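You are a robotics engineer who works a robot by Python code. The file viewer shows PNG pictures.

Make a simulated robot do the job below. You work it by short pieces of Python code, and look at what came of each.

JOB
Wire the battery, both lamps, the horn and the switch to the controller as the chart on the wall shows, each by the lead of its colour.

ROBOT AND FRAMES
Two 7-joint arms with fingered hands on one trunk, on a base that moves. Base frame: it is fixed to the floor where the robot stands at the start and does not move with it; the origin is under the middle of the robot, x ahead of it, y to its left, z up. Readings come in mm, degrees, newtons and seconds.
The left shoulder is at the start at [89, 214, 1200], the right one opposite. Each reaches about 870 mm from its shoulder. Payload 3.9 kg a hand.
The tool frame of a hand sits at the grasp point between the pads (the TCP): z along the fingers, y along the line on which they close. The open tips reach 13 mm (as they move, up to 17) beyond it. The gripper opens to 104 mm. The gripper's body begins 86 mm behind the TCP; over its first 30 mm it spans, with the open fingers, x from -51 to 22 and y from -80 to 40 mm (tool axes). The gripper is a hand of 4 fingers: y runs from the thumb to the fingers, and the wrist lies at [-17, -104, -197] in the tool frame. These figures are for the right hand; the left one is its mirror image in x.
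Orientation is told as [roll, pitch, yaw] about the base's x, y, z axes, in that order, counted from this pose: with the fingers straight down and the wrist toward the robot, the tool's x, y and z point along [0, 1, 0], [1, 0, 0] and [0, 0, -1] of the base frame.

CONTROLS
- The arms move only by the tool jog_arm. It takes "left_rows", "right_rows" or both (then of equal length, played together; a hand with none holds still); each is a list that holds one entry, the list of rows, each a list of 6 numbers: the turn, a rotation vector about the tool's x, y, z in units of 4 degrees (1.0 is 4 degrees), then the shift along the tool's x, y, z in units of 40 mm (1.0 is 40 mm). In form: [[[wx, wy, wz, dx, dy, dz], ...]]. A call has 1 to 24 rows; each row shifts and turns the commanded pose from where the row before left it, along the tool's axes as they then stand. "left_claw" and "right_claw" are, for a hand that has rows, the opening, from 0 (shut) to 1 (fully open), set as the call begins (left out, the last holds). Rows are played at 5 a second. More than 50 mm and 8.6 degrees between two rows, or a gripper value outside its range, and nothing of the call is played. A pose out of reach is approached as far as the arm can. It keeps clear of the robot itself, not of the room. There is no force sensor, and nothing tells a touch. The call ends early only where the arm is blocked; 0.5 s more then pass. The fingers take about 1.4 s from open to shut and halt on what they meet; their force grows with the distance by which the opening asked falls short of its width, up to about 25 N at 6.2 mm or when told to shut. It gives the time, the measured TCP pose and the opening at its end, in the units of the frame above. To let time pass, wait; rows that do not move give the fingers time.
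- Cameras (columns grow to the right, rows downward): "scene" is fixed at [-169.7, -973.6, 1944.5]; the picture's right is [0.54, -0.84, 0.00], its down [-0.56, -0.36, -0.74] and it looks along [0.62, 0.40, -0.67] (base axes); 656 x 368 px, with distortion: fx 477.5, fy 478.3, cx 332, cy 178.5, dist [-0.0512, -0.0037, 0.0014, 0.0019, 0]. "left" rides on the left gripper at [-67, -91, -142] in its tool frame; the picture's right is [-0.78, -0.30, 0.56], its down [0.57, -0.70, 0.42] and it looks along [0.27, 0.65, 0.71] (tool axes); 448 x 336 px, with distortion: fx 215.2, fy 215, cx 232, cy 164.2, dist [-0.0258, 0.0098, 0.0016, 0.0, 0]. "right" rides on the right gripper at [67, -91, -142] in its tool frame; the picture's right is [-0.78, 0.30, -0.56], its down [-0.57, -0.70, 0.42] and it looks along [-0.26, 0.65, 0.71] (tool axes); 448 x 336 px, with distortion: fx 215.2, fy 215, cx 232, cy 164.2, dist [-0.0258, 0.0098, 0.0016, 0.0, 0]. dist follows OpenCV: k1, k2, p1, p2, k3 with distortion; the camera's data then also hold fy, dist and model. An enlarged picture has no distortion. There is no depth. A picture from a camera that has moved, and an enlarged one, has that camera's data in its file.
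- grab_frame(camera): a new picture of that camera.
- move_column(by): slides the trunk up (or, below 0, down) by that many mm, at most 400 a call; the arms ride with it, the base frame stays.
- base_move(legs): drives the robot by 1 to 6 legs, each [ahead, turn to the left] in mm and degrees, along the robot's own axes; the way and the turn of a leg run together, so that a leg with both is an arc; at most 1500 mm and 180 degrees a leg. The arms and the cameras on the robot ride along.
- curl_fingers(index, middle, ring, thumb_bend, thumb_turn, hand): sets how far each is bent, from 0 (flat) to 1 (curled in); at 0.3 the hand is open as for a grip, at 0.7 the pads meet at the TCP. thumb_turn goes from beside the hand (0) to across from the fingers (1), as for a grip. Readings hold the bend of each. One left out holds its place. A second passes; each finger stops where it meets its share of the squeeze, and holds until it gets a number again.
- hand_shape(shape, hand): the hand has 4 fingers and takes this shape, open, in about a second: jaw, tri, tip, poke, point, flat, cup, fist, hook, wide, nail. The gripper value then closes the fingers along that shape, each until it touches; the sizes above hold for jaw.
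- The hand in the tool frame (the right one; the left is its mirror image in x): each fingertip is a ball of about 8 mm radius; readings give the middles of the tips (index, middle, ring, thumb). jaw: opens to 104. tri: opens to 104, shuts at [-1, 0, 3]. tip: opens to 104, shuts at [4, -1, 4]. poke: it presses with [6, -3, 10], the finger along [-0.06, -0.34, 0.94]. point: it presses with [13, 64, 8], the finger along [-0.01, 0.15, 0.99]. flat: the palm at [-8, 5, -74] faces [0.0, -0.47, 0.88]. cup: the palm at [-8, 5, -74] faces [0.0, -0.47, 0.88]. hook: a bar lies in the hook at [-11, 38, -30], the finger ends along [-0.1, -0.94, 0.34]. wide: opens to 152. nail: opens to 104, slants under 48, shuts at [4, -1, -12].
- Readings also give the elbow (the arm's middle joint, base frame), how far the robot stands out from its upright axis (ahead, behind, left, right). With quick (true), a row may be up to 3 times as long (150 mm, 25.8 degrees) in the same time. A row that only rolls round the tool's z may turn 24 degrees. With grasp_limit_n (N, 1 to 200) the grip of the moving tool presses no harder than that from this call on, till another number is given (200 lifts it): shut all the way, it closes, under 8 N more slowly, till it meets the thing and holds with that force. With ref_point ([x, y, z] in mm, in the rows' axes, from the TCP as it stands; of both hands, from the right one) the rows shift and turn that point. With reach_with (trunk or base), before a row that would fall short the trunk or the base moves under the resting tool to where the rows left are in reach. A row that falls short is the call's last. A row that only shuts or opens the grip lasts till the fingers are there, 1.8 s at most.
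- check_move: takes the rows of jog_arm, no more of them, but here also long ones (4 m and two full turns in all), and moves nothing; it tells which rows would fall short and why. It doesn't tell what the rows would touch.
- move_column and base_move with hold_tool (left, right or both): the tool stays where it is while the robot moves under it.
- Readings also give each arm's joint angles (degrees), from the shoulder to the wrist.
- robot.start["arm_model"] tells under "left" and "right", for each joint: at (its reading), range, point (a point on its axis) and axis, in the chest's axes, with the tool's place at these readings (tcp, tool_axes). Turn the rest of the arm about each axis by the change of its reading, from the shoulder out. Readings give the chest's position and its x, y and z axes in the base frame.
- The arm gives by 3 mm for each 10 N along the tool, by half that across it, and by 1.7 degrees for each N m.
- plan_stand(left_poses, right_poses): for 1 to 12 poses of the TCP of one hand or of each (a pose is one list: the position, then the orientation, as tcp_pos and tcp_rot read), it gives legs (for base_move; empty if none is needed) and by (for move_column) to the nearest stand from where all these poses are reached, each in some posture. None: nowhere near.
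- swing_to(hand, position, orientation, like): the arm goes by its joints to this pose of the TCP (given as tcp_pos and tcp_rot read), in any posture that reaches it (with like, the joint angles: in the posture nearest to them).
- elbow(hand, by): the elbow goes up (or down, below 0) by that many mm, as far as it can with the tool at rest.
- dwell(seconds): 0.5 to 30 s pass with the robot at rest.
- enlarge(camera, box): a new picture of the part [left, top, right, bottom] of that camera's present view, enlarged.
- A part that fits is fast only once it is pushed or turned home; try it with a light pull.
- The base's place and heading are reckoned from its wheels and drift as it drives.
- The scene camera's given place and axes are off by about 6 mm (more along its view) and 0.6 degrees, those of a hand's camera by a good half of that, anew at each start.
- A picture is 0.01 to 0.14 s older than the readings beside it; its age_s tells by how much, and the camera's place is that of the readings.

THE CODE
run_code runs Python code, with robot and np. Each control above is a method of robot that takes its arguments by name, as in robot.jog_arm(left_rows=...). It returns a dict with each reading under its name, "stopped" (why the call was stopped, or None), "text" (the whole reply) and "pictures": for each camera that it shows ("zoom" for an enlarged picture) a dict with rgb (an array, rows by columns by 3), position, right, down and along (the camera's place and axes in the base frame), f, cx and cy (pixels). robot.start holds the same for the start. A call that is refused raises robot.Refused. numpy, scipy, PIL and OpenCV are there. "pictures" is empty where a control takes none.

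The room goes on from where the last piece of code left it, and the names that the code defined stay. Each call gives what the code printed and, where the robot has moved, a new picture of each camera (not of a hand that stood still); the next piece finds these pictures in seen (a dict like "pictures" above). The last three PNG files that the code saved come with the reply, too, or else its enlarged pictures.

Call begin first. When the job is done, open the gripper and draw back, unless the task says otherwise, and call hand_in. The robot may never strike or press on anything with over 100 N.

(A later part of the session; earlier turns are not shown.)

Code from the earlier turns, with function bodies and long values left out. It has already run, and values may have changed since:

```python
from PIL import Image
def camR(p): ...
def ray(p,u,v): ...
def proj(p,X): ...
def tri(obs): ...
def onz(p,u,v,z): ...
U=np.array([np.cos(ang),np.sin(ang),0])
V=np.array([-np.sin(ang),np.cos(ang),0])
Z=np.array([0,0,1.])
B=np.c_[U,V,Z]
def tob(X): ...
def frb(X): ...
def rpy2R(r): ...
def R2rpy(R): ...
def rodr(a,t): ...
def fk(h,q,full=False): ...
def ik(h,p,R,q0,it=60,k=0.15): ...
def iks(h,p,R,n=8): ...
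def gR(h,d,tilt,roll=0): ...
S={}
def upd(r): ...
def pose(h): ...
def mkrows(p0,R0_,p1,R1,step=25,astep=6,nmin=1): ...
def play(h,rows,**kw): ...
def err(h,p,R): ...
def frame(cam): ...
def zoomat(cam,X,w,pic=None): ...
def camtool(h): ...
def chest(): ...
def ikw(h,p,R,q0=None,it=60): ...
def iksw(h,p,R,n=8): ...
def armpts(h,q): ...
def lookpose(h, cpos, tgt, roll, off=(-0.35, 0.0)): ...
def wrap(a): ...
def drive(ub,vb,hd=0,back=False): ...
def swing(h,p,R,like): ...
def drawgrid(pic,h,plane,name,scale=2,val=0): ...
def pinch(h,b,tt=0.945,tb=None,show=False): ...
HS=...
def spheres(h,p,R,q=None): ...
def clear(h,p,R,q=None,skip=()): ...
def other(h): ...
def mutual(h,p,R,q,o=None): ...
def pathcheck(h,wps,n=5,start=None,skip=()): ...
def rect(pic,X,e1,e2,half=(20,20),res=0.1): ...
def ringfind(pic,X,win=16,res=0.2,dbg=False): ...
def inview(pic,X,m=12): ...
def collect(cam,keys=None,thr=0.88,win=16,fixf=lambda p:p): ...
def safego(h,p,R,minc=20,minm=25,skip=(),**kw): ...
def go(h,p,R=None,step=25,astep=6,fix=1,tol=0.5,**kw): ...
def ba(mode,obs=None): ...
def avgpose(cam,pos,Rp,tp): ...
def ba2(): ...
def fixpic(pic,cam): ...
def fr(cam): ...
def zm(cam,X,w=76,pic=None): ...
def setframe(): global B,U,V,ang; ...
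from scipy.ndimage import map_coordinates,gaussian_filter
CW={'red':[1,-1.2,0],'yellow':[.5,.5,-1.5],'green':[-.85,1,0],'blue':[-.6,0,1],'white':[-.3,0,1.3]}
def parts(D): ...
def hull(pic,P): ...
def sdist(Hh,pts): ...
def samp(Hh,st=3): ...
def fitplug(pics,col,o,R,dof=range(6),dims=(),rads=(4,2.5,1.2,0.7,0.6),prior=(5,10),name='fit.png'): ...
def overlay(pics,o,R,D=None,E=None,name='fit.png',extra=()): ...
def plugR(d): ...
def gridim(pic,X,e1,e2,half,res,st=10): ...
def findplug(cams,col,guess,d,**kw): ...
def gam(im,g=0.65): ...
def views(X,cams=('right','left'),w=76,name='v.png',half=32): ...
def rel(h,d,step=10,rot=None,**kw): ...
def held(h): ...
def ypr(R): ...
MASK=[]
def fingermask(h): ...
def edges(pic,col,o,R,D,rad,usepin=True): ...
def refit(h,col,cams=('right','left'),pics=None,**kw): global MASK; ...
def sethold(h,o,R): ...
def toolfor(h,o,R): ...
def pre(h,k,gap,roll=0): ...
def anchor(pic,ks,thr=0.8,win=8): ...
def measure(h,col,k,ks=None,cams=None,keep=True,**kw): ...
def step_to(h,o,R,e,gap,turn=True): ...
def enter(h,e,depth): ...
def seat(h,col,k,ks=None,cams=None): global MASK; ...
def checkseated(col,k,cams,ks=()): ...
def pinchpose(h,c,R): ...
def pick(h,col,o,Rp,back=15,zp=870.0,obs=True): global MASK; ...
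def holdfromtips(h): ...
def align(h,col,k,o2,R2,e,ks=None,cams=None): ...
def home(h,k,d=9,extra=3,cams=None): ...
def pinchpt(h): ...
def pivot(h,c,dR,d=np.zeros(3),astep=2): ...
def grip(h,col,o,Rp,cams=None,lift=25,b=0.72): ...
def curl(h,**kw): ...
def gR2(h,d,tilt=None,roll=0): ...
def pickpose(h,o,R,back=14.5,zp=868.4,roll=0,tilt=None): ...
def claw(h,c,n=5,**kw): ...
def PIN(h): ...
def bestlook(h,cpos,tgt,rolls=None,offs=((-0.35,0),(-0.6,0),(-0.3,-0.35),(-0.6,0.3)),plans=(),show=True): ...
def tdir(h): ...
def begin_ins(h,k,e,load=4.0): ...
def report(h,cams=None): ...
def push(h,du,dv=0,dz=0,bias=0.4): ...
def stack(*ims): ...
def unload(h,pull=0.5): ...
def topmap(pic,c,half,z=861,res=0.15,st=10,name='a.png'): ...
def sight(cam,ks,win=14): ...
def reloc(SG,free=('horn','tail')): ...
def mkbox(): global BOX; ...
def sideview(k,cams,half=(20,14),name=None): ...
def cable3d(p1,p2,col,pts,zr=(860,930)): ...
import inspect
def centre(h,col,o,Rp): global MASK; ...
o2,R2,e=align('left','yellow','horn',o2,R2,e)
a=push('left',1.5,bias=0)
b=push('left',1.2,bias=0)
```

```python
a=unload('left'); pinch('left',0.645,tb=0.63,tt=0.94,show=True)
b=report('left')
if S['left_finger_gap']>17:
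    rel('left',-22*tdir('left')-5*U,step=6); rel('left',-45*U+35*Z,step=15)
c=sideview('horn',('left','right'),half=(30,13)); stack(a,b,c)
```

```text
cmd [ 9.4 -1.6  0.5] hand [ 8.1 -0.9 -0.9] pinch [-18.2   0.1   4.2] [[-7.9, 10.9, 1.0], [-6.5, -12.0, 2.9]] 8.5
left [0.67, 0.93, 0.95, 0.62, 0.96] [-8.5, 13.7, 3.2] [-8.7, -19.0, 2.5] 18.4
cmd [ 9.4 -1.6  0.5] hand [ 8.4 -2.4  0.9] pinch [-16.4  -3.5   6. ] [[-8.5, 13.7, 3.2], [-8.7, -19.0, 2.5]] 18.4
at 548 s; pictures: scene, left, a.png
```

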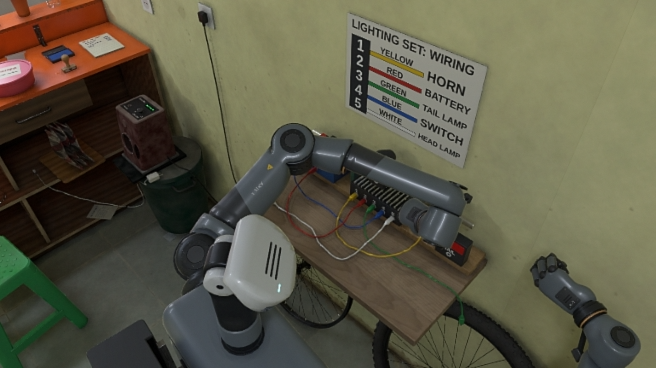

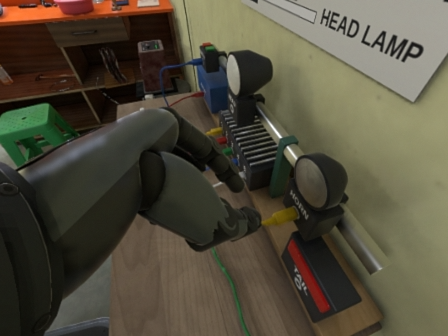

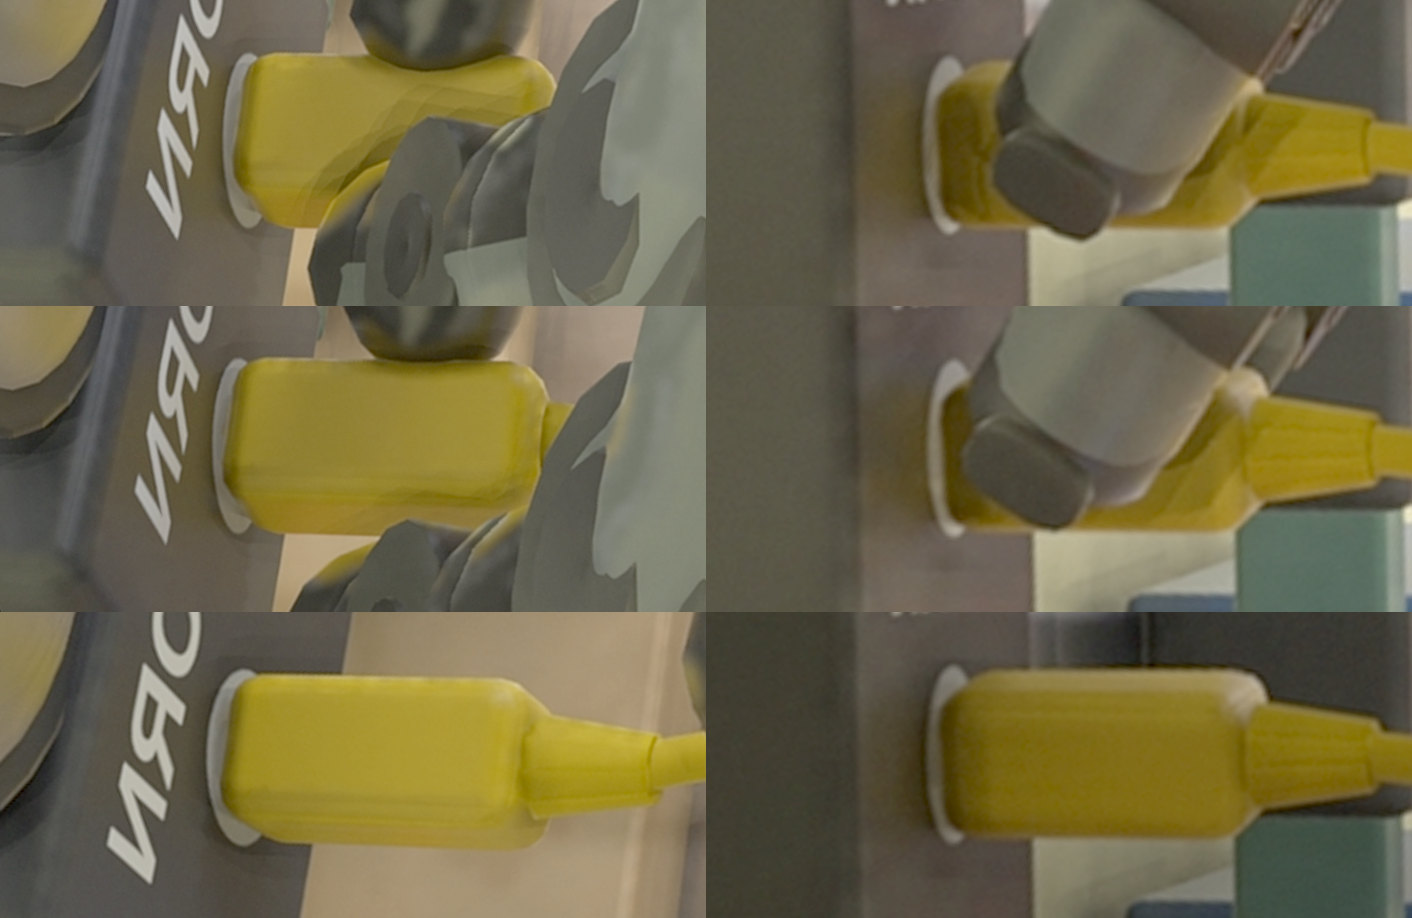

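```python
print(tob(pinchpt('left')))
wa=pinchpose('left',[715,-610,1060],gR('left',frb([0.85,-0.5,0]),32))
wb=pinchpose('left',[700,-680,990],gR('left',frb([0.3,-0.95,0]),20))
lp=bestlook('right',frb([600,-1030,980]),frb([770,-750,810]),plans=())
print(pathcheck('right',[lp])); safego('right',*lp)
for c in pathcheck('left',[wa,wb]): print(c)
```

```text
[ 774.8 -580.  1066.7]
look right (-100, (-0.3, -0.35), 181.2, 226.5, 51, 25)
[{'err': 0.0, 'marg': 51, 'clear': (114.5, 5, 0), 'mut': 179.2, 'q': array([ 23.,  78., -38.,  93., -31.,  32.,  28.])}]
{'err': 0.0, 'marg': 20, 'clear': (67.3, 4, 4), 'mut': 235.4, 'q': array([ 121.,   49., -103.,  107., -105.,   84.,  -23.])}
{'err': 0.0, 'marg': 35, 'clear': (90.2, 2, 6), 'mut': 183.6, 'q': array([ 107.,   50.,  -96.,  105., -114.,   64.,  -62.])}
at 549 s; pictures: scene, right
```

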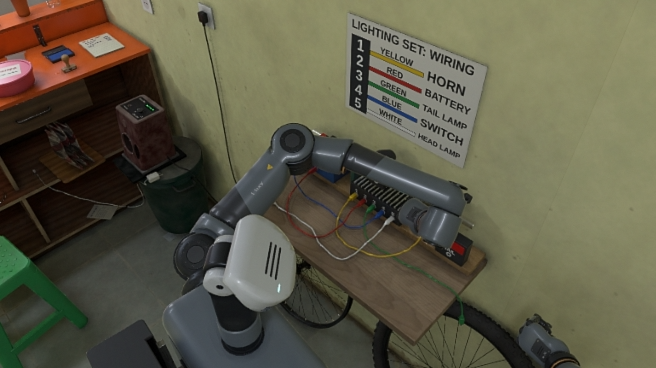

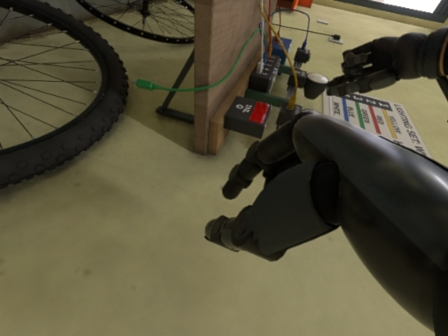

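```python
go('left',*wa,step=25,fix=0)
p1=zm('scene',frb([740,-600,900]),170); p2=zm('right',frb([740,-600,900]),170)
Image.fromarray(p1['rgb']).resize((1312,736)).save('a.png'); Image.fromarray(p2['rgb']).resize((896,672)).save('b.png')
print(p1['rgb'].shape,p2['rgb'].shape); print(HS)
```

```text
(373, 656, 3) (333, 448, 3)
[[   8.  -16.    3.    9.]
 [   7.  -28.  -18.   12.]
 [   7.  -42.  -45.   15.]
 [   8.  -45.  -75.   20.]
 [   8.   15.    4.    9.]
 [  10.   27.  -12.   11.]
 [  12.   44.  -42.   12.]
 [  12.   35.  -85.   14.]
 [ -32.   15.  -42.   12.]
 [ -12.   18.  -37.   12.]
 [ -35.   42.  -50.   12.]
 [ -12.   44.  -48.   12.]
 [ -12.  -10. -100.   42.]
 [ -17.  -70. -152.   48.]
 [ -17. -104. -197.   55.]
 [  72.  -98. -150.   22.]]
at 551 s; pictures: scene, left, a.png, b.png
```

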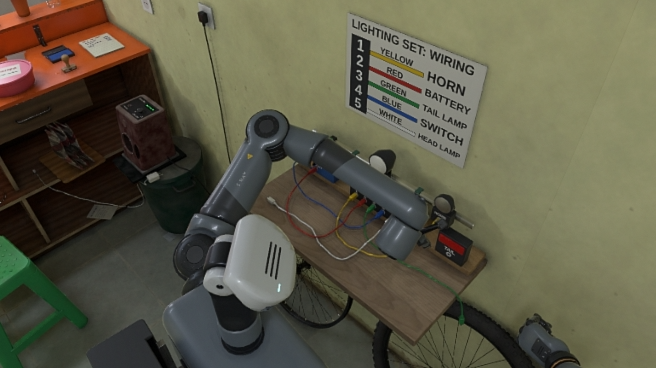

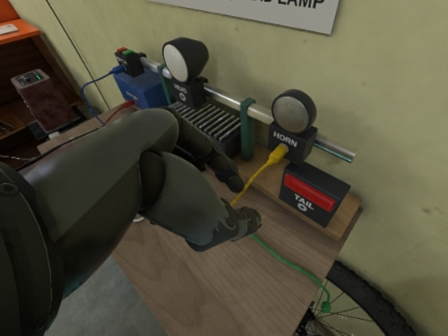

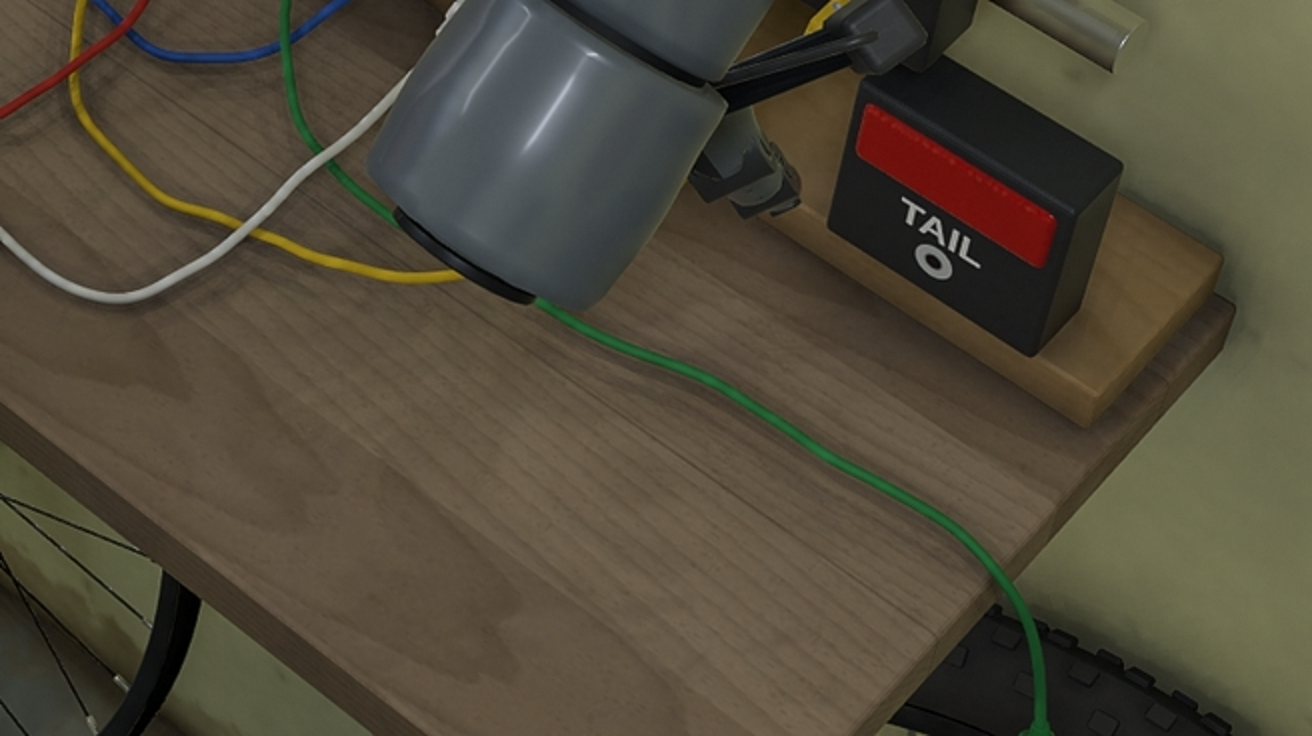

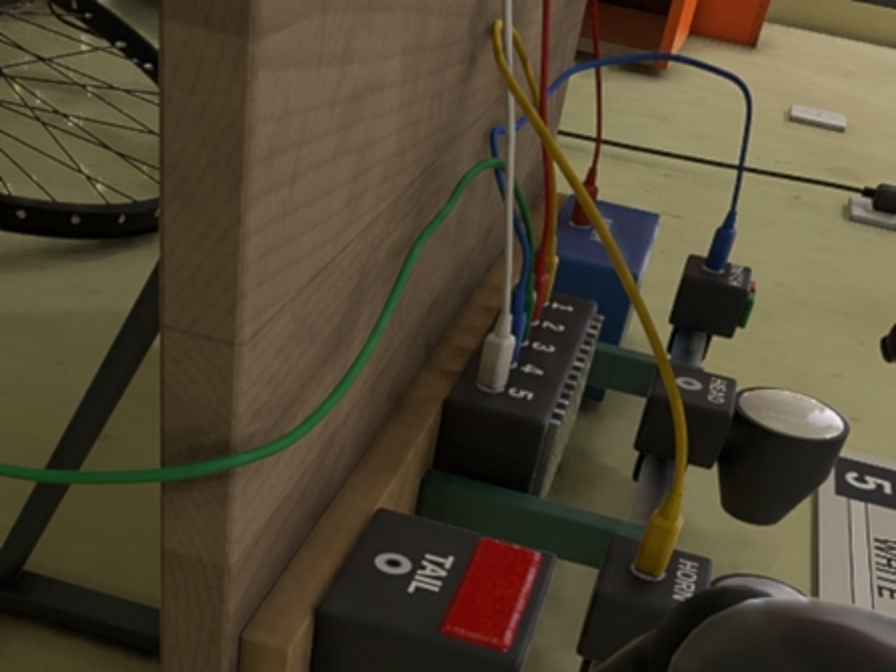

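```python
pL=zm('left',frb([760,-560,970]),140)
def trace(pa,pb,col,pix,dr=(250,800)):
    sc=gaussian_filter(pb['rgb'].astype(float)@np.array(CW[col]),0.8);out=[]
    for uv in pix:
        o,d=ray(pa,*uv);ts=np.arange(*dr,0.5);X=o+ts[:,None]*d;q=proj(pb,X);s=map_coordinates(sc,[q[:,1],q[:,0]],order=1);i=s.argmax();out.append(X[i]);print(uv,round(s[i]),tob(X[i]))
    return np.array(out)
YA=trace(p2,pL,'yellow',np.array([(676,490),(680,450),(674,400),(660,350),(640,300),(617,250),(590,200),(560,155),(530,110)])/2)
g1=zm('right',frb([785,-760,770]),76); g2=zm('left',frb([785,-760,770]),76); g3=zm('scene',frb([785,-760,770]),110)
ims=[np.array(Image.fromarray(g['rgb']).resize((600,int(600*g['rgb'].shape[0]/g['rgb'].shape[1])))) for g in (g1,g2)]
H=min(i.shape[0] for i in ims);Image.fromarray(np.hstack([i[:H] for i in ims])).save('a.png');print([g['rgb'].shape for g in (g1,g2,g3)])
```

```text
[338. 245.] 129 [ 805.7 -576.7 1006.9]
[340. 225.] 115 [ 790.3 -574.2 1003.1]
[337. 200.] 104 [ 772.8 -571.7  994.5]
[330. 175.] 93 [ 756.2 -570.8  983.2]
[320. 150.] 40 [ 742.3 -565.2  970.3]
[308.5 125. ] 15 [ 776.9 -382.7  949. ]
[295. 100.] 0 [ 660.9 -783.5  958.3]
[280.   77.5] 0 [ 654.8 -782.8  950.6]
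[265.  55.] 0 [ 648.9 -782.5  943.2]
[(333, 448, 3), (333, 448, 3), (373, 656, 3)]
at 551 s; pictures: a.png
```

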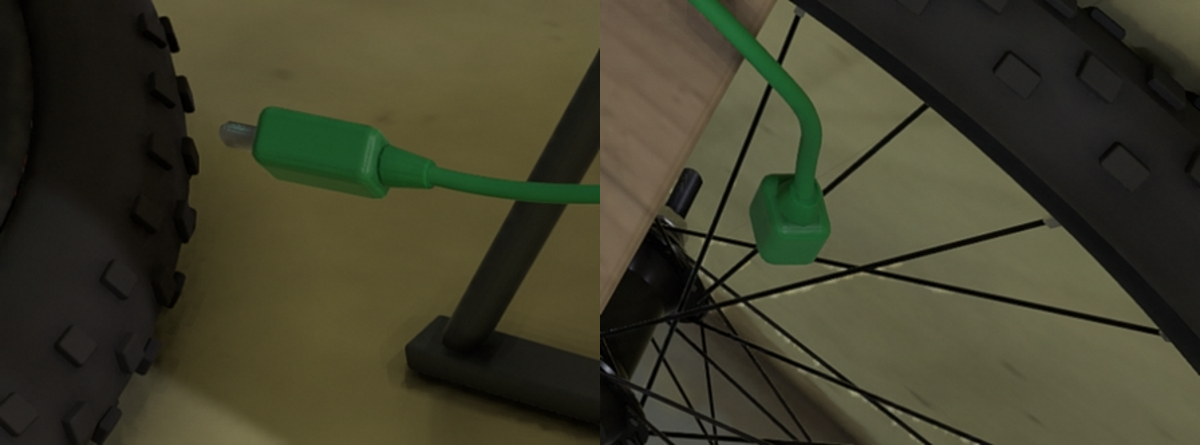

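```python
k=448/600
Xr,r_=tri([(g1,432*k,174*k),(g2,205*k,205*k)]); Xb,rb=tri([(g1,320*k,152*k),(g2,190*k,220*k)]); print(tob(Xr),r_,tob(Xb),rb)
dG=(Xb-Xr)/np.linalg.norm(Xb-Xr); print(tob(dG))
def Rfrom(d,yh):
    d=d/np.linalg.norm(d);y=yh-d*(d@yh);y/=np.linalg.norm(y);return np.c_[d,y,np.cross(d,y)]
best=[]
for ro in (0,30,60):
    o,R,D,info=fitplug([g1,g2],'green',Xb+13.5*dG,rodr(dG,np.radians(ro))@Rfrom(dG,U),rads=(4,3,2,1.2,0.7,0.6),prior=(8,20),name=None); print(ro,tob(o),B.T@R,info); best.append((info['inl']*sum(a+b for a,b in info['n']),o,R))
_,oG,RG=max(best,key=lambda a:a[0]); oG,RG,D,info=fitplug([g1,g2],'green',oG,RG,rads=(1.5,1,0.7))
```

```text
[ 779.5 -737.2  786.6] [0.5 0.5] [ 781.5 -739.2  761.5] [0.5 0.5]
[ 0.1 -0.1 -1. ]
0 [ 782.4 -738.2  747.7] [[ 0.1  1.  -0.2]
 [ 0.1 -0.2 -1. ]
 [-1.   0.1 -0.1]] {'n': [(52, 17), (20, 0)], 'med': 0.23, 'inl': 0.93}
30 [ 781.2 -740.4  749.1] [[-0.   0.7 -0.7]
 [-0.1 -0.7 -0.7]
 [-1.   0.1  0.1]] {'n': [(70, 30), (32, 0)], 'med': 0.19, 'inl': 0.92}
60 [ 781.2 -740.4  749.1] [[-0.   0.7 -0.7]
 [-0.1 -0.7 -0.7]
 [-1.   0.1  0.1]] {'n': [(70, 30), (32, 0)], 'med': 0.22, 'inl': 0.91}
at 551 s; pictures: fit.png
```

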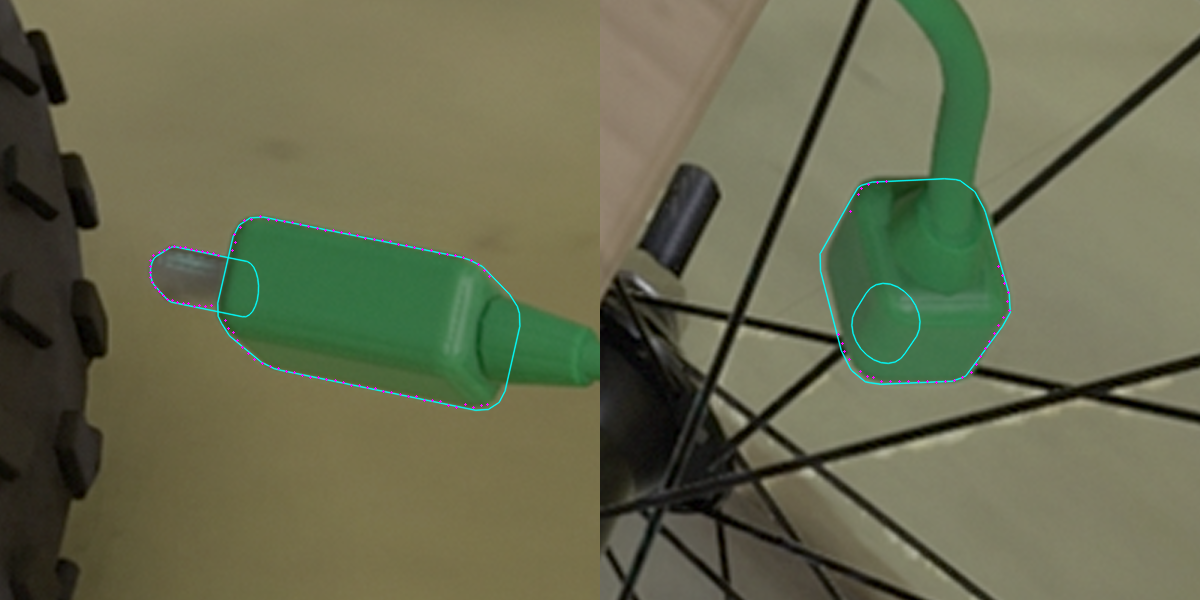

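```python
def airR(h,d,dn,tilt=35):
    d=d/np.linalg.norm(d);dn=dn-d*(d@dn);dn/=np.linalg.norm(dn);t=np.radians(tilt)
    z=dn*np.cos(t)+d*np.sin(t);x=d*np.cos(t)-dn*np.sin(t)
    if h=='left':x=-x
    return np.c_[x,np.cross(z,x),z],dn
print(tob(oG),B.T@RG)
for ph in (35,45,55,65,80):
    Rg,dn=airR('left',RG[:,0],U*np.cos(np.radians(ph))+V*np.sin(np.radians(ph)))
    pg=oG-17.5*RG[:,0]-2*dn-Rg@PIN('left')
    w1_=(pg+frb([-60,-60,200]),Rg); w2_=(pg-45*dn+10*Z,Rg)
    print(ph)
    for c in pathcheck('left',[w1_,w2_,(pg,Rg)],n=8): print('  ',c)
print(robot.start['arm_model']['left'])
```

```text
[ 781.3 -740.3  749. ] [[ 0.   0.7 -0.7]
 [-0.1 -0.7 -0.7]
 [-1.   0.1  0.1]]
35
   {'err': 0.0, 'marg': 28, 'clear': (96.7, 2, 5), 'mut': 8.4, 'q': array([ 124.,    9., -112.,   80., -123.,   60., -125.])}
   {'err': 0.0, 'marg': 19, 'clear': (5.7, 0, 13), 'mut': 11.2, 'q': array([ 100.,   -4., -123.,   66., -143.,   58., -112.])}
   {'err': 0.0, 'marg': 18, 'clear': (-22.5, 0, 13), 'mut': 106.4, 'q': array([  96.,   -1., -124.,   62., -146.,   53., -112.])}
45
   {'err': 0.0, 'marg': 27, 'clear': (95.5, 2, 5), 'mut': 7.9, 'q': array([ 121.,    4., -110.,   72., -117.,   67., -128.])}
   {'err': 0.0, 'marg': 16, 'clear': (33.0, 0, 13), 'mut': -1.1, 'q': array([  96.,   -7., -119.,   54., -136.,   62., -119.])}
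   {'err': 0.0, 'marg': 16, 'clear': (-1.3, 0, 13), 'mut': 93.5, 'q': array([  93.,   -4., -121.,   53., -138.,   58., -119.])}
55
   {'err': 0.0, 'marg': 23, 'clear': (94.5, 2, 5), 'mut': -3.9, 'q': array([ 119.,   -0., -108.,   61., -113.,   75., -130.])}
   {'err': 0.0, 'marg': 10, 'clear': (49.6, 0, 1), 'mut': -10.7, 'q': array([  91.,  -13., -115.,   38., -131.,   66., -127.])}
   {'err': 0.0, 'marg': 10, 'clear': (20.3, 0, 13), 'mut': 69.9, 'q': array([  89.,   -9., -117.,   41., -133.,   63., -125.])}
65
   {'err': 0.0, 'marg': 17, 'clear': (91.2, 2, 6), 'mut': -13.9, 'q': array([ 116.,   -6., -107.,   49., -109.,   82., -133.])}
   {'err': 74.0, 'marg': 0, 'clear': (55.5, 0, 0), 'mut': -10.9, 'q': array([  80.,  -23.,  -94.,    6., -147.,   66., -140.])}
   {'err': 55.3, 'marg': 0, 'clear': (26.3, 0, 8), 'mut': 36.2, 'q': array([  83.,  -17., -112.,   21., -132.,   67., -133.])}
80
   {'err': 0.0, 'marg': 3, 'clear': (85.3, 2, 6), 'mut': -8.7, 'q': array([ 109.,  -20., -104.,   19., -111.,   91., -141.])}
   {'err': 184.9, 'marg': 0, 'clear': (62.3, 0, 0), 'mut': -37.5, 'q': array([  79.,  -23.,  -55.,    2., -164.,   78., -139.])}
   {'err': 183.0, 'marg': 0, 'clear': (23.9, 0, 8), 'mut': 6.7, 'q': array([  77.,  -23.,  -62.,    2., -164.,   74., -139.])}
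{'at': [114.24, 29.49, -62.65, 61.74, -104.27, 94.41, -124.75], 'range': [[-66.0, 170.0], [-23.0, 147.0], [-147.0, 147.0], [2.0, 144.0], [-164.0, 164.0], [-115.0, 115.0], [-172.0, 172.0]], 'point': [[69.8, 153.8, 0.1], [88.5, 214.7, 27.7], [165.8, 222.1, 66.5], [345.6, 210.2, 163.3], [413.7, 136.9, 216.0], [467.8, -88.1, 279.0], [500.9, -88.0, 235.1]], 'axis': [[0.0001, -0.9554, -0.2953], [-0.4108, -0.2693, 0.8711], [-0.8908, -0.0851, -0.4464], [0.4542, -0.2016, -0.8678], [-0.4076, 0.8192, -0.4035], [0.6558, 0.5701, 0.4949], [-0.6023, -0.0001, 0.7983]], 'slides': [False, False, False, False, False, False, False], 'tcp': [572.3, -104.8, 82.5], 'tool_axes': [[-0.0002, 1.0, 0.0001], [1.0, 0.0002, 0.0006], [0.0006, 0.0001, -1.0]]}
at 551 s; pictures: none, as the robot has not moved
```

```python
ph=53
Rg,dnG=airR('left',RG[:,0],U*np.cos(np.radians(ph))+V*np.sin(np.radians(ph)))
pg=oG-17.5*RG[:,0]-2*dnG-Rg@PIN('left')
lp=bestlook('right',frb([770,-1170,930]),frb([770,-750,780]),offs=((-0.35,0),(-0.6,0),(-0.3,-0.35)))
print(pathcheck('right',[lp]),tob(lp[0])); safego('right',*lp)
wA=pinchpose('left',[690,-700,1060],gR('left',frb([0.5,-0.85,0]),25))
wB=(pg+frb([-50,-30,200]),Rg); wC=(pg-35*dnG+10*Z,Rg)
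for c in pathcheck('left',[wA,wB,wC,(pg,Rg)],n=8): print('  ',c)
rows=mkrows(*pose('left'),*wA,100,25)+mkrows(*wA,*wB,100,25)+mkrows(*wB,*wC,100,25)+mkrows(*wC,pg,Rg,100,25)
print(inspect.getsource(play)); print(len(rows))
print(robot.check_move(left_rows=[[list(map(float,r)) for r in rows]])['text'][:1500])
```

```text
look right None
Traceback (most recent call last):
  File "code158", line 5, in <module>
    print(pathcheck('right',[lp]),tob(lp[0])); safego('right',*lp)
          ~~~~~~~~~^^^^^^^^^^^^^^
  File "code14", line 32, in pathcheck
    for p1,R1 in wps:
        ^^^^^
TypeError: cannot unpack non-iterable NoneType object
at 551 s; pictures: none, as the robot has not moved
```

```python
for cp in ([700,-1150,950],[660,-1150,950],[700,-1100,1000],[720,-1080,930],[640,-1180,1000]):
    lp=bestlook('right',frb(cp),frb([770,-750,780]))
    if lp: print(cp,pathcheck('right',[lp]),tob(lp[0]))
```

```text
look right (-120, (-0.3, -0.35), 142.6, 280.8, 34, 49)
[700, -1150, 950] [{'err': 0.0, 'marg': 34, 'clear': (142.6, 5, 0), 'mut': 259.5, 'q': array([ 40.,  61., -44.,  48., -25.,  81., -12.])}] [ 779.1 -988.1  972.3]
look right (-120, (-0.3, -0.35), 168.9, 293.8, 43, 40)
[660, -1150, 950] [{'err': 0.0, 'marg': 43, 'clear': (168.9, 5, 0), 'mut': 260.0, 'q': array([ 29.,  67., -36.,  62., -24.,  72., -10.])}] [ 754.1 -996.5  973.6]
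look right (-120, (-0.3, -0.35), 138.9, 267.2, 47, 36)
[700, -1100, 1000] [{'err': 0.0, 'marg': 47, 'clear': (138.9, 5, 0), 'mut': 247.8, 'q': array([ 40.,  67., -43.,  65., -33.,  68.,  -2.])}] [ 783.2 -938.7  995.1]
look right (-120, (-0.3, -0.35), 125.9, 265.1, 43, 40)
[720, -1080, 930] [{'err': 0.0, 'marg': 43, 'clear': (125.9, 5, 0), 'mut': 247.0, 'q': array([ 40.,  57., -45.,  55., -29.,  72., -10.])}] [ 795.4 -915.8  947.8]
look right (-100, (-0.3, -0.35), 166.9, 289.1, 42, 40)
[640, -1180, 1000] [{'err': 0.0, 'marg': 43, 'clear': (166.9, 5, 0), 'mut': 268.4, 'q': array([ 38.,  72., -44.,  57., -25.,  72.,  13.])}] [  761.1 -1045.    992. ]
at 551 s; pictures: none, as the robot has not moved
```

```python
lp=bestlook('right',frb([700,-1150,950]),frb([770,-750,780])); safego('right',*lp)
wA=pinchpose('left',[690,-700,1060],gR('left',frb([0.5,-0.85,0]),25))
wB=(pg+frb([-50,-30,200]),Rg); wC=(pg-35*dnG+10*Z,Rg)
for c in pathcheck('left',[wA,wB,wC,(pg,Rg)],n=8): print('  ',c)
rows=mkrows(*pose('left'),*wA,100,25)+mkrows(*wA,*wB,100,25)+mkrows(*wB,*wC,100,25)+mkrows(*wC,pg,Rg,100,25)
print(len(rows))
print(robot.check_move(left_rows=[[list(map(float,r)) for r in rows]])['text'][:1500])
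```

```text
look right (-120, (-0.3, -0.35), 142.6, 280.8, 34, 49)
   {'err': 0.0, 'marg': 29, 'clear': (106.3, 4, 5), 'mut': 249.5, 'q': array([ 116.,   46.,  -95.,  104., -107.,   74.,  -48.])}
   {'err': 0.0, 'marg': 29, 'clear': (105.4, 2, 10), 'mut': 100.5, 'q': array([ 120.,    6., -110.,   71., -115.,   72., -127.])}
   {'err': 0.0, 'marg': 12, 'clear': (35.7, 0, 0), 'mut': 100.7, 'q': array([  92.,  -11., -116.,   43., -132.,   65., -124.])}
   {'err': 0.0, 'marg': 13, 'clear': (16.1, 0, 13), 'mut': 144.2, 'q': array([  90.,   -8., -118.,   44., -134.,   62., -123.])}
9
every row is in reach
left fingertips at the last pose, as now bent (base frame): [[637.0, -885.0, 768.0], [603.0, -886.0, 813.0], [604.0, -878.0, 832.0], [613.0, -860.0, 766.0]]
at 553 s; pictures: scene, right
```

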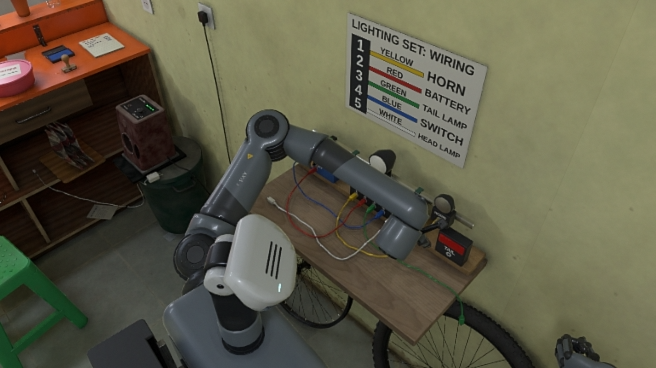

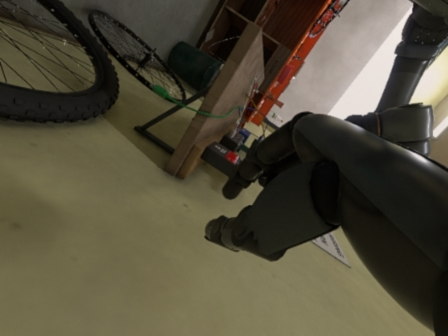

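```python
pinch('left',0.60,tt=0.93); pinch('left',0.632,tb=0.632,tt=0.94,show=True)
go('left',*wA,step=25,fix=0); go('left',*wB,step=25,fix=0)
print(S['left_joint angles'],clear('left',*pose('left'),S['left_joint angles']))
wM=(pg-40*dnG+90*Z,Rg); print(pathcheck('left',[wM,wC,(pg,Rg)]))
go('left',*wM,step=20,fix=0); print(S['left_joint angles'],clear('left',*pose('left'),S['left_joint angles']),tob(np.array(S['left_elbow'])) if 'left_elbow' in S else None)
```

```text
left [0.63, 0.93, 0.95, 0.62, 0.96] [-8.1, 17.2, 4.3] [-7.6, -19.7, 3.1] 20.9
[116.4, 7.5, -106.1, 70.6, -118.8, 74.7, -128.7] (106.4, 0, 0)
[{'err': 0.0, 'marg': 20, 'clear': (39.0, 0, 0), 'mut': 100.8, 'q': array([ 105.,   -3., -114.,   57., -124.,   68., -125.])}, {'err': 0.0, 'marg': 13, 'clear': (37.5, 0, 0), 'mut': 112.8, 'q': array([  92.,  -10., -116.,   44., -132.,   65., -124.])}, {'err': 0.0, 'marg': 13, 'clear': (16.1, 0, 13), 'mut': 146.8, 'q': array([  90.,   -7., -118.,   45., -134.,   63., -123.])}]
[103.1, -1.5, -109.9, 57.4, -127.8, 70.1, -126.7] (39.3, 0, 0) [ 506.3 -544.1 1200.5]
at 561 s; pictures: scene, left
```

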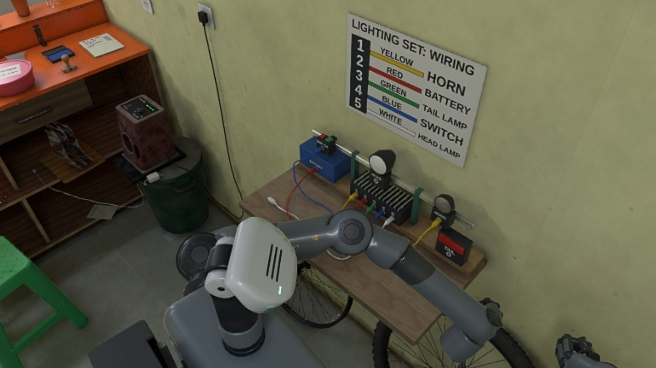

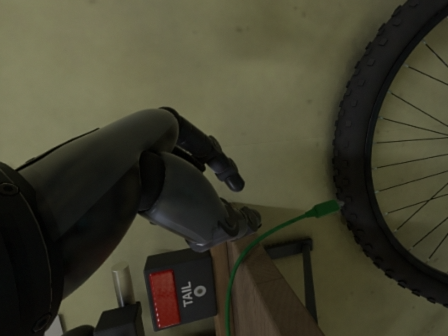

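```python
def airfit(o,R,cams=('left','right'),**kw):
    global MASK
    pics=[zm(c,o-8*R[:,0]) for c in cams];MASK=fingermask('left')
    try:o,R,D,info=fitplug(pics,'green',o,R,**kw)
    finally:MASK=[]
    print(tob(o),(B.T@R).round(2).tolist(),info);return o,R
oG,RG=airfit(oG,RG,rads=(4,3,2,1.2,0.7,0.6),prior=(8,15))
Rg,dnG=airR('left',RG[:,0],U*np.cos(np.radians(ph))+V*np.sin(np.radians(ph)))
pg=oG-17.5*RG[:,0]-2*dnG-Rg@PIN('left'); wC=(pg-28*dnG+5*Z,Rg)
cs=pathcheck('left',[wC,(pg,Rg)]); print(cs)
if cs[0]['clear'][0]>15 and cs[0]['err']<1: go('left',*wC,step=15,fix=0)
print(S['left_joint angles'],clear('left',*pose('left'),S['left_joint angles']))
oG,RG=airfit(oG,RG,rads=(3,2,1.2,0.7,0.6),prior=(8,15))
```

```text
[ 781.  -740.   746.9] [[-0.01, 0.64, -0.76], [-0.13, -0.76, -0.64], [-0.99, 0.1, 0.1]] {'n': [(32, 43), (44, 30)], 'med': 0.24, 'inl': 0.92}
[{'err': 0.0, 'marg': 14, 'clear': (34.2, 0, 1), 'mut': 114.2, 'q': array([  92.,   -9., -116.,   45., -132.,   64., -123.])}, {'err': 0.0, 'marg': 15, 'clear': (13.3, 0, 13), 'mut': 154.4, 'q': array([  91.,   -6., -118.,   46., -133.,   62., -123.])}]
[80.3, -3.6, -95.6, 48.0, -155.3, 71.0, -131.5] (37.6, 0, 2)
[ 782.1 -735.3  745.4] [[0.02, 0.47, -0.88], [-0.09, -0.88, -0.47], [-1.0, 0.08, 0.03]] {'n': [(3, 7), (7, 28)], 'med': 0.12, 'inl': 0.96}
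at 563 s; pictures: scene, left, fit.png
```

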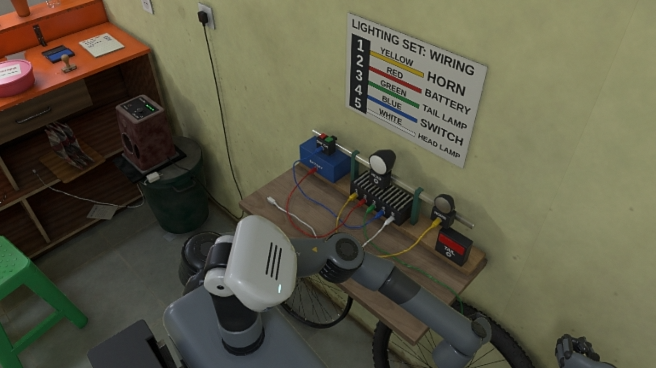

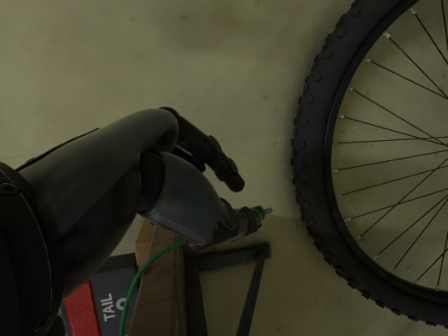

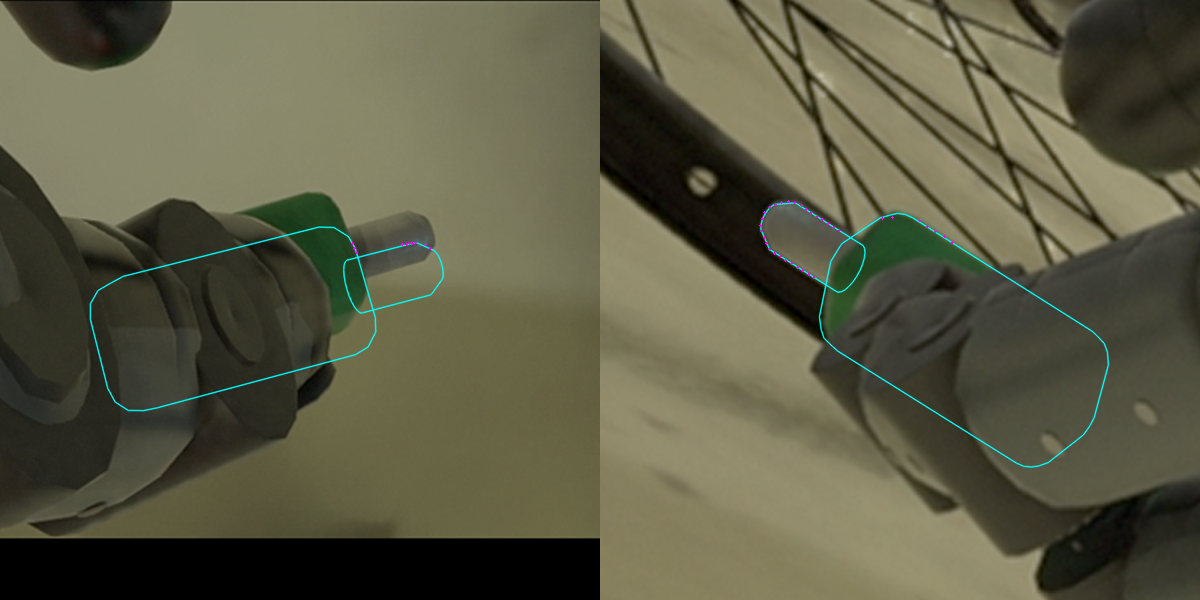

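```python
oG=frb([781,-740,746.9]); RG=B@np.array([[-0.01, 0.64, -0.76], [-0.13, -0.76, -0.64], [-0.99, 0.1, 0.1]]); u_,_,v_=np.linalg.svd(RG); RG=u_@v_
print(pathcheck('left',[(pg,Rg)]))
go('left',pg-12*dnG,Rg,step=8,fix=0)
print(S['left_joint angles'],clear('left',*pose('left'),S['left_joint angles']))
def tipsin(h,o,Rp):
    p,R=pose(h);ft=np.array(S[h+'_fingertips'])[::3];F=np.c_[Rp[:,0],R[:,1],np.cross(Rp[:,0],R[:,1])];T=(p+ft@R.T-o)@F;print('tips',T.round(1).tolist(),'mid',T.mean(0));return T,F
o_,R_=airfit(oG,RG,cams=('left',),dof=(0,1,2,3),rads=(3,2,1.2,0.7,0.6),prior=(2,8)); tipsin('left',o_,R_)
views(oG-17*RG[:,0],cams=('right','left'),name='a.png',half=45);
```

```text
[{'err': 0.0, 'marg': 15, 'clear': (13.3, 0, 13), 'mut': 153.7, 'q': array([  91.,   -6., -118.,   46., -133.,   61., -123.])}]
[78.9, -1.7, -95.9, 48.2, -156.4, 68.5, -131.4] (22.1, 0, 13)
[ 784.5 -738.7  746. ] [[-0.01, 0.71, -0.7], [-0.14, -0.7, -0.7], [-0.99, 0.09, 0.1]] {'n': [(0, 63)], 'med': 0.12, 'inl': 1.0}
tips [[-18.0, 17.2, 15.7], [-19.0, -19.7, 16.4]] mid [-18.5  -1.3  16.1]
at 564 s; pictures: scene, left, fit.png, a.png
```

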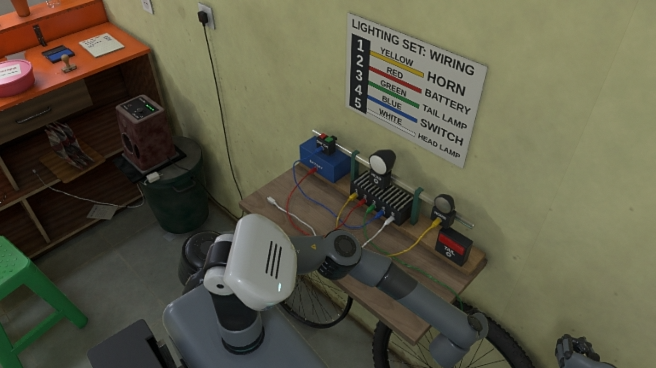

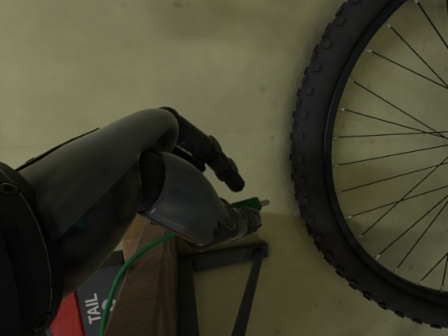

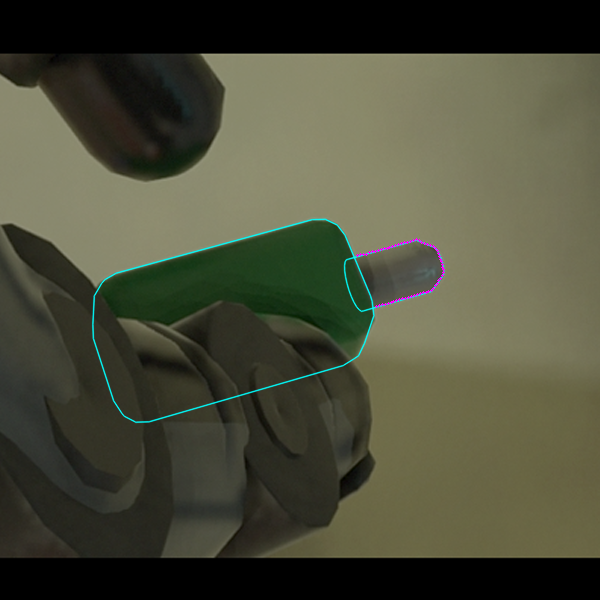

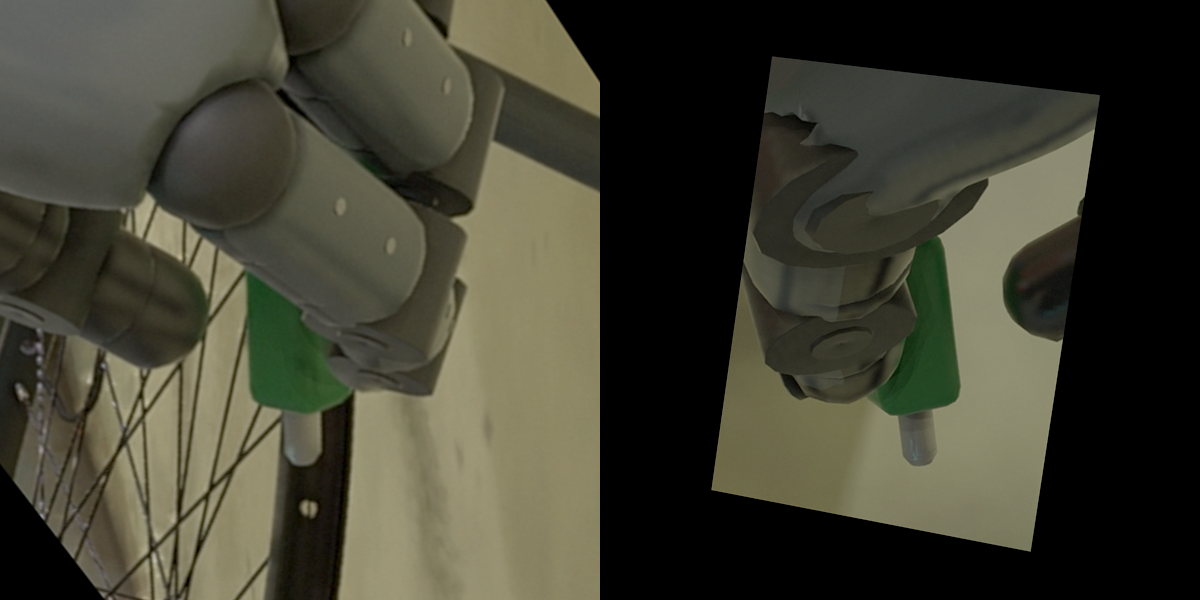

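```python
p,R=pose('left'); rel('left',dnG*12.5+R[:,1]*1.0+RG[:,0]*0.8,step=4)
print(S['left_joint angles'],clear('left',*pose('left'),S['left_joint angles']))
o_,R_=airfit(o_,R_,cams=('left',),dof=(0,1,2,3),rads=(3,2,1.2,0.7,0.6),prior=(2,8)); tipsin('left',o_,R_)
views(oG-17*RG[:,0],cams=('right','left'),name='a.png',half=45);
```

```text
[80.8, -1.3, -100.0, 47.7, -152.6, 66.6, -129.7] (13.1, 0, 13)
[ 784.3 -738.1  745.8] [[-0.01, 0.72, -0.69], [-0.14, -0.69, -0.71], [-0.99, 0.09, 0.11]] {'n': [(0, 65)], 'med': 0.06, 'inl': 1.0}
tips [[-15.5, 17.7, 5.2], [-16.6, -19.2, 5.8]] mid [-16.   -0.7   5.5]
at 565 s; pictures: scene, left, fit.png, a.png
```

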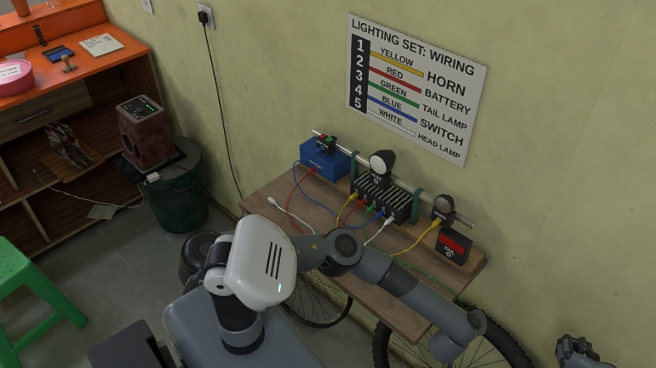

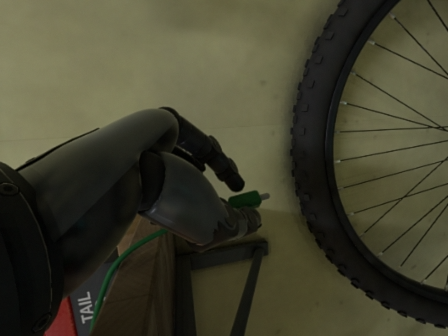

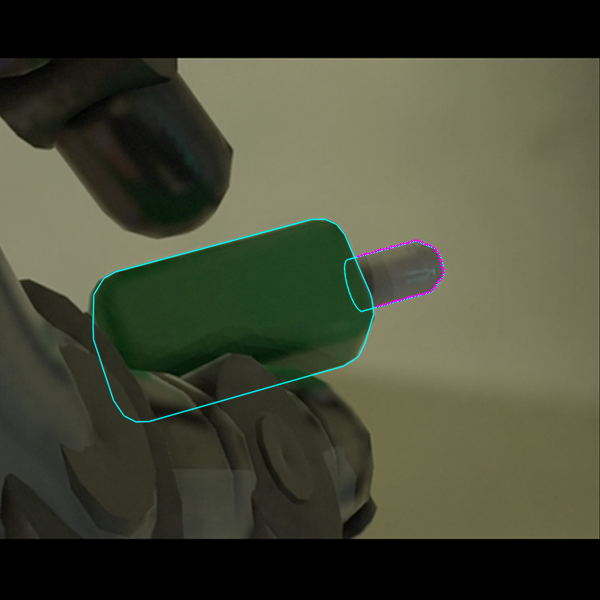

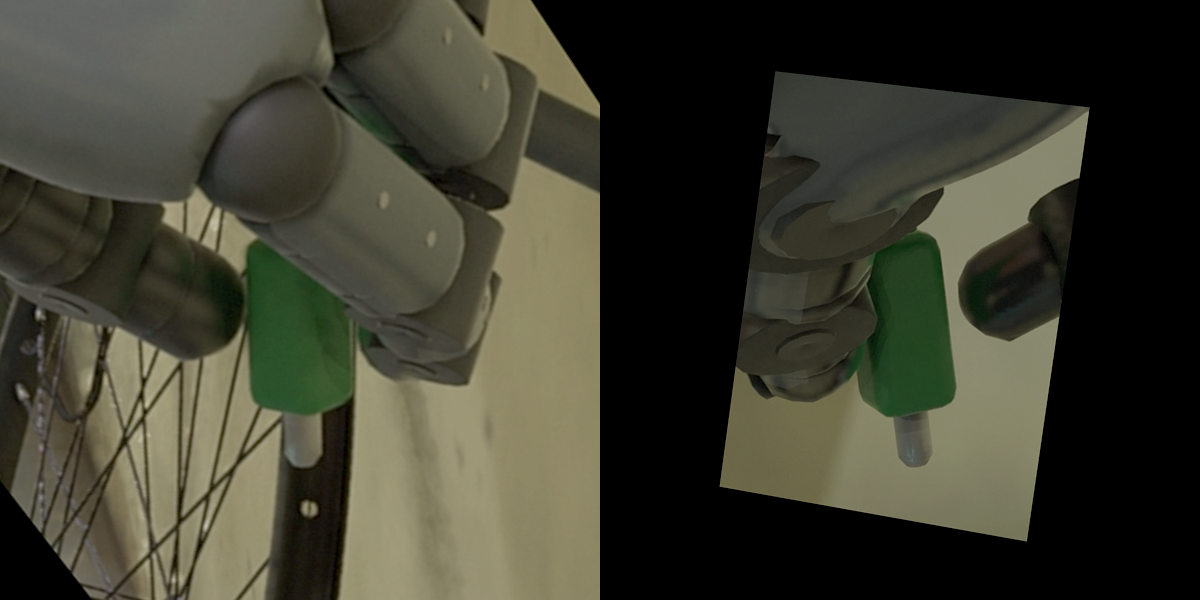

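```python
p,R=pose('left'); rel('left',-RG[:,0]*2.0-R[:,1]*0.4,step=2)
p,R=pose('left'); ft=np.array(S['left_fingertips'])[::3]; mid=p+R@ft.mean(0)
Rpl=Rfrom(RG[:,0],R[:,1]); sethold('left',mid+17.5*Rpl[:,0]-2.5*Rpl[:,2],Rpl)
pinch('left',0.8,tt=0.94,show=True); holdfromtips('left')
o2,R2,pics=refit('left','green',rads=(4,2.5,1.5,1,0.7,0.5))
views(oG-17*RG[:,0],cams=('right','left'),name='a.png',half=45);
```

```text
left [0.59, 0.93, 0.95, 0.73, 0.98] [-8.9, 20.9, 5.0] [-7.7, -1.2, -1.2] 8.2
front [ 785.2 -747.1  749.5] shift [-2.3 -4.5  4.3] ypr [-169.7   78.9  -58. ] {'n': [(12, 29), (0, 72)], 'med': 0.21, 'inl': 1.0}
at 567 s; pictures: scene, left, fit.png, a.png
```

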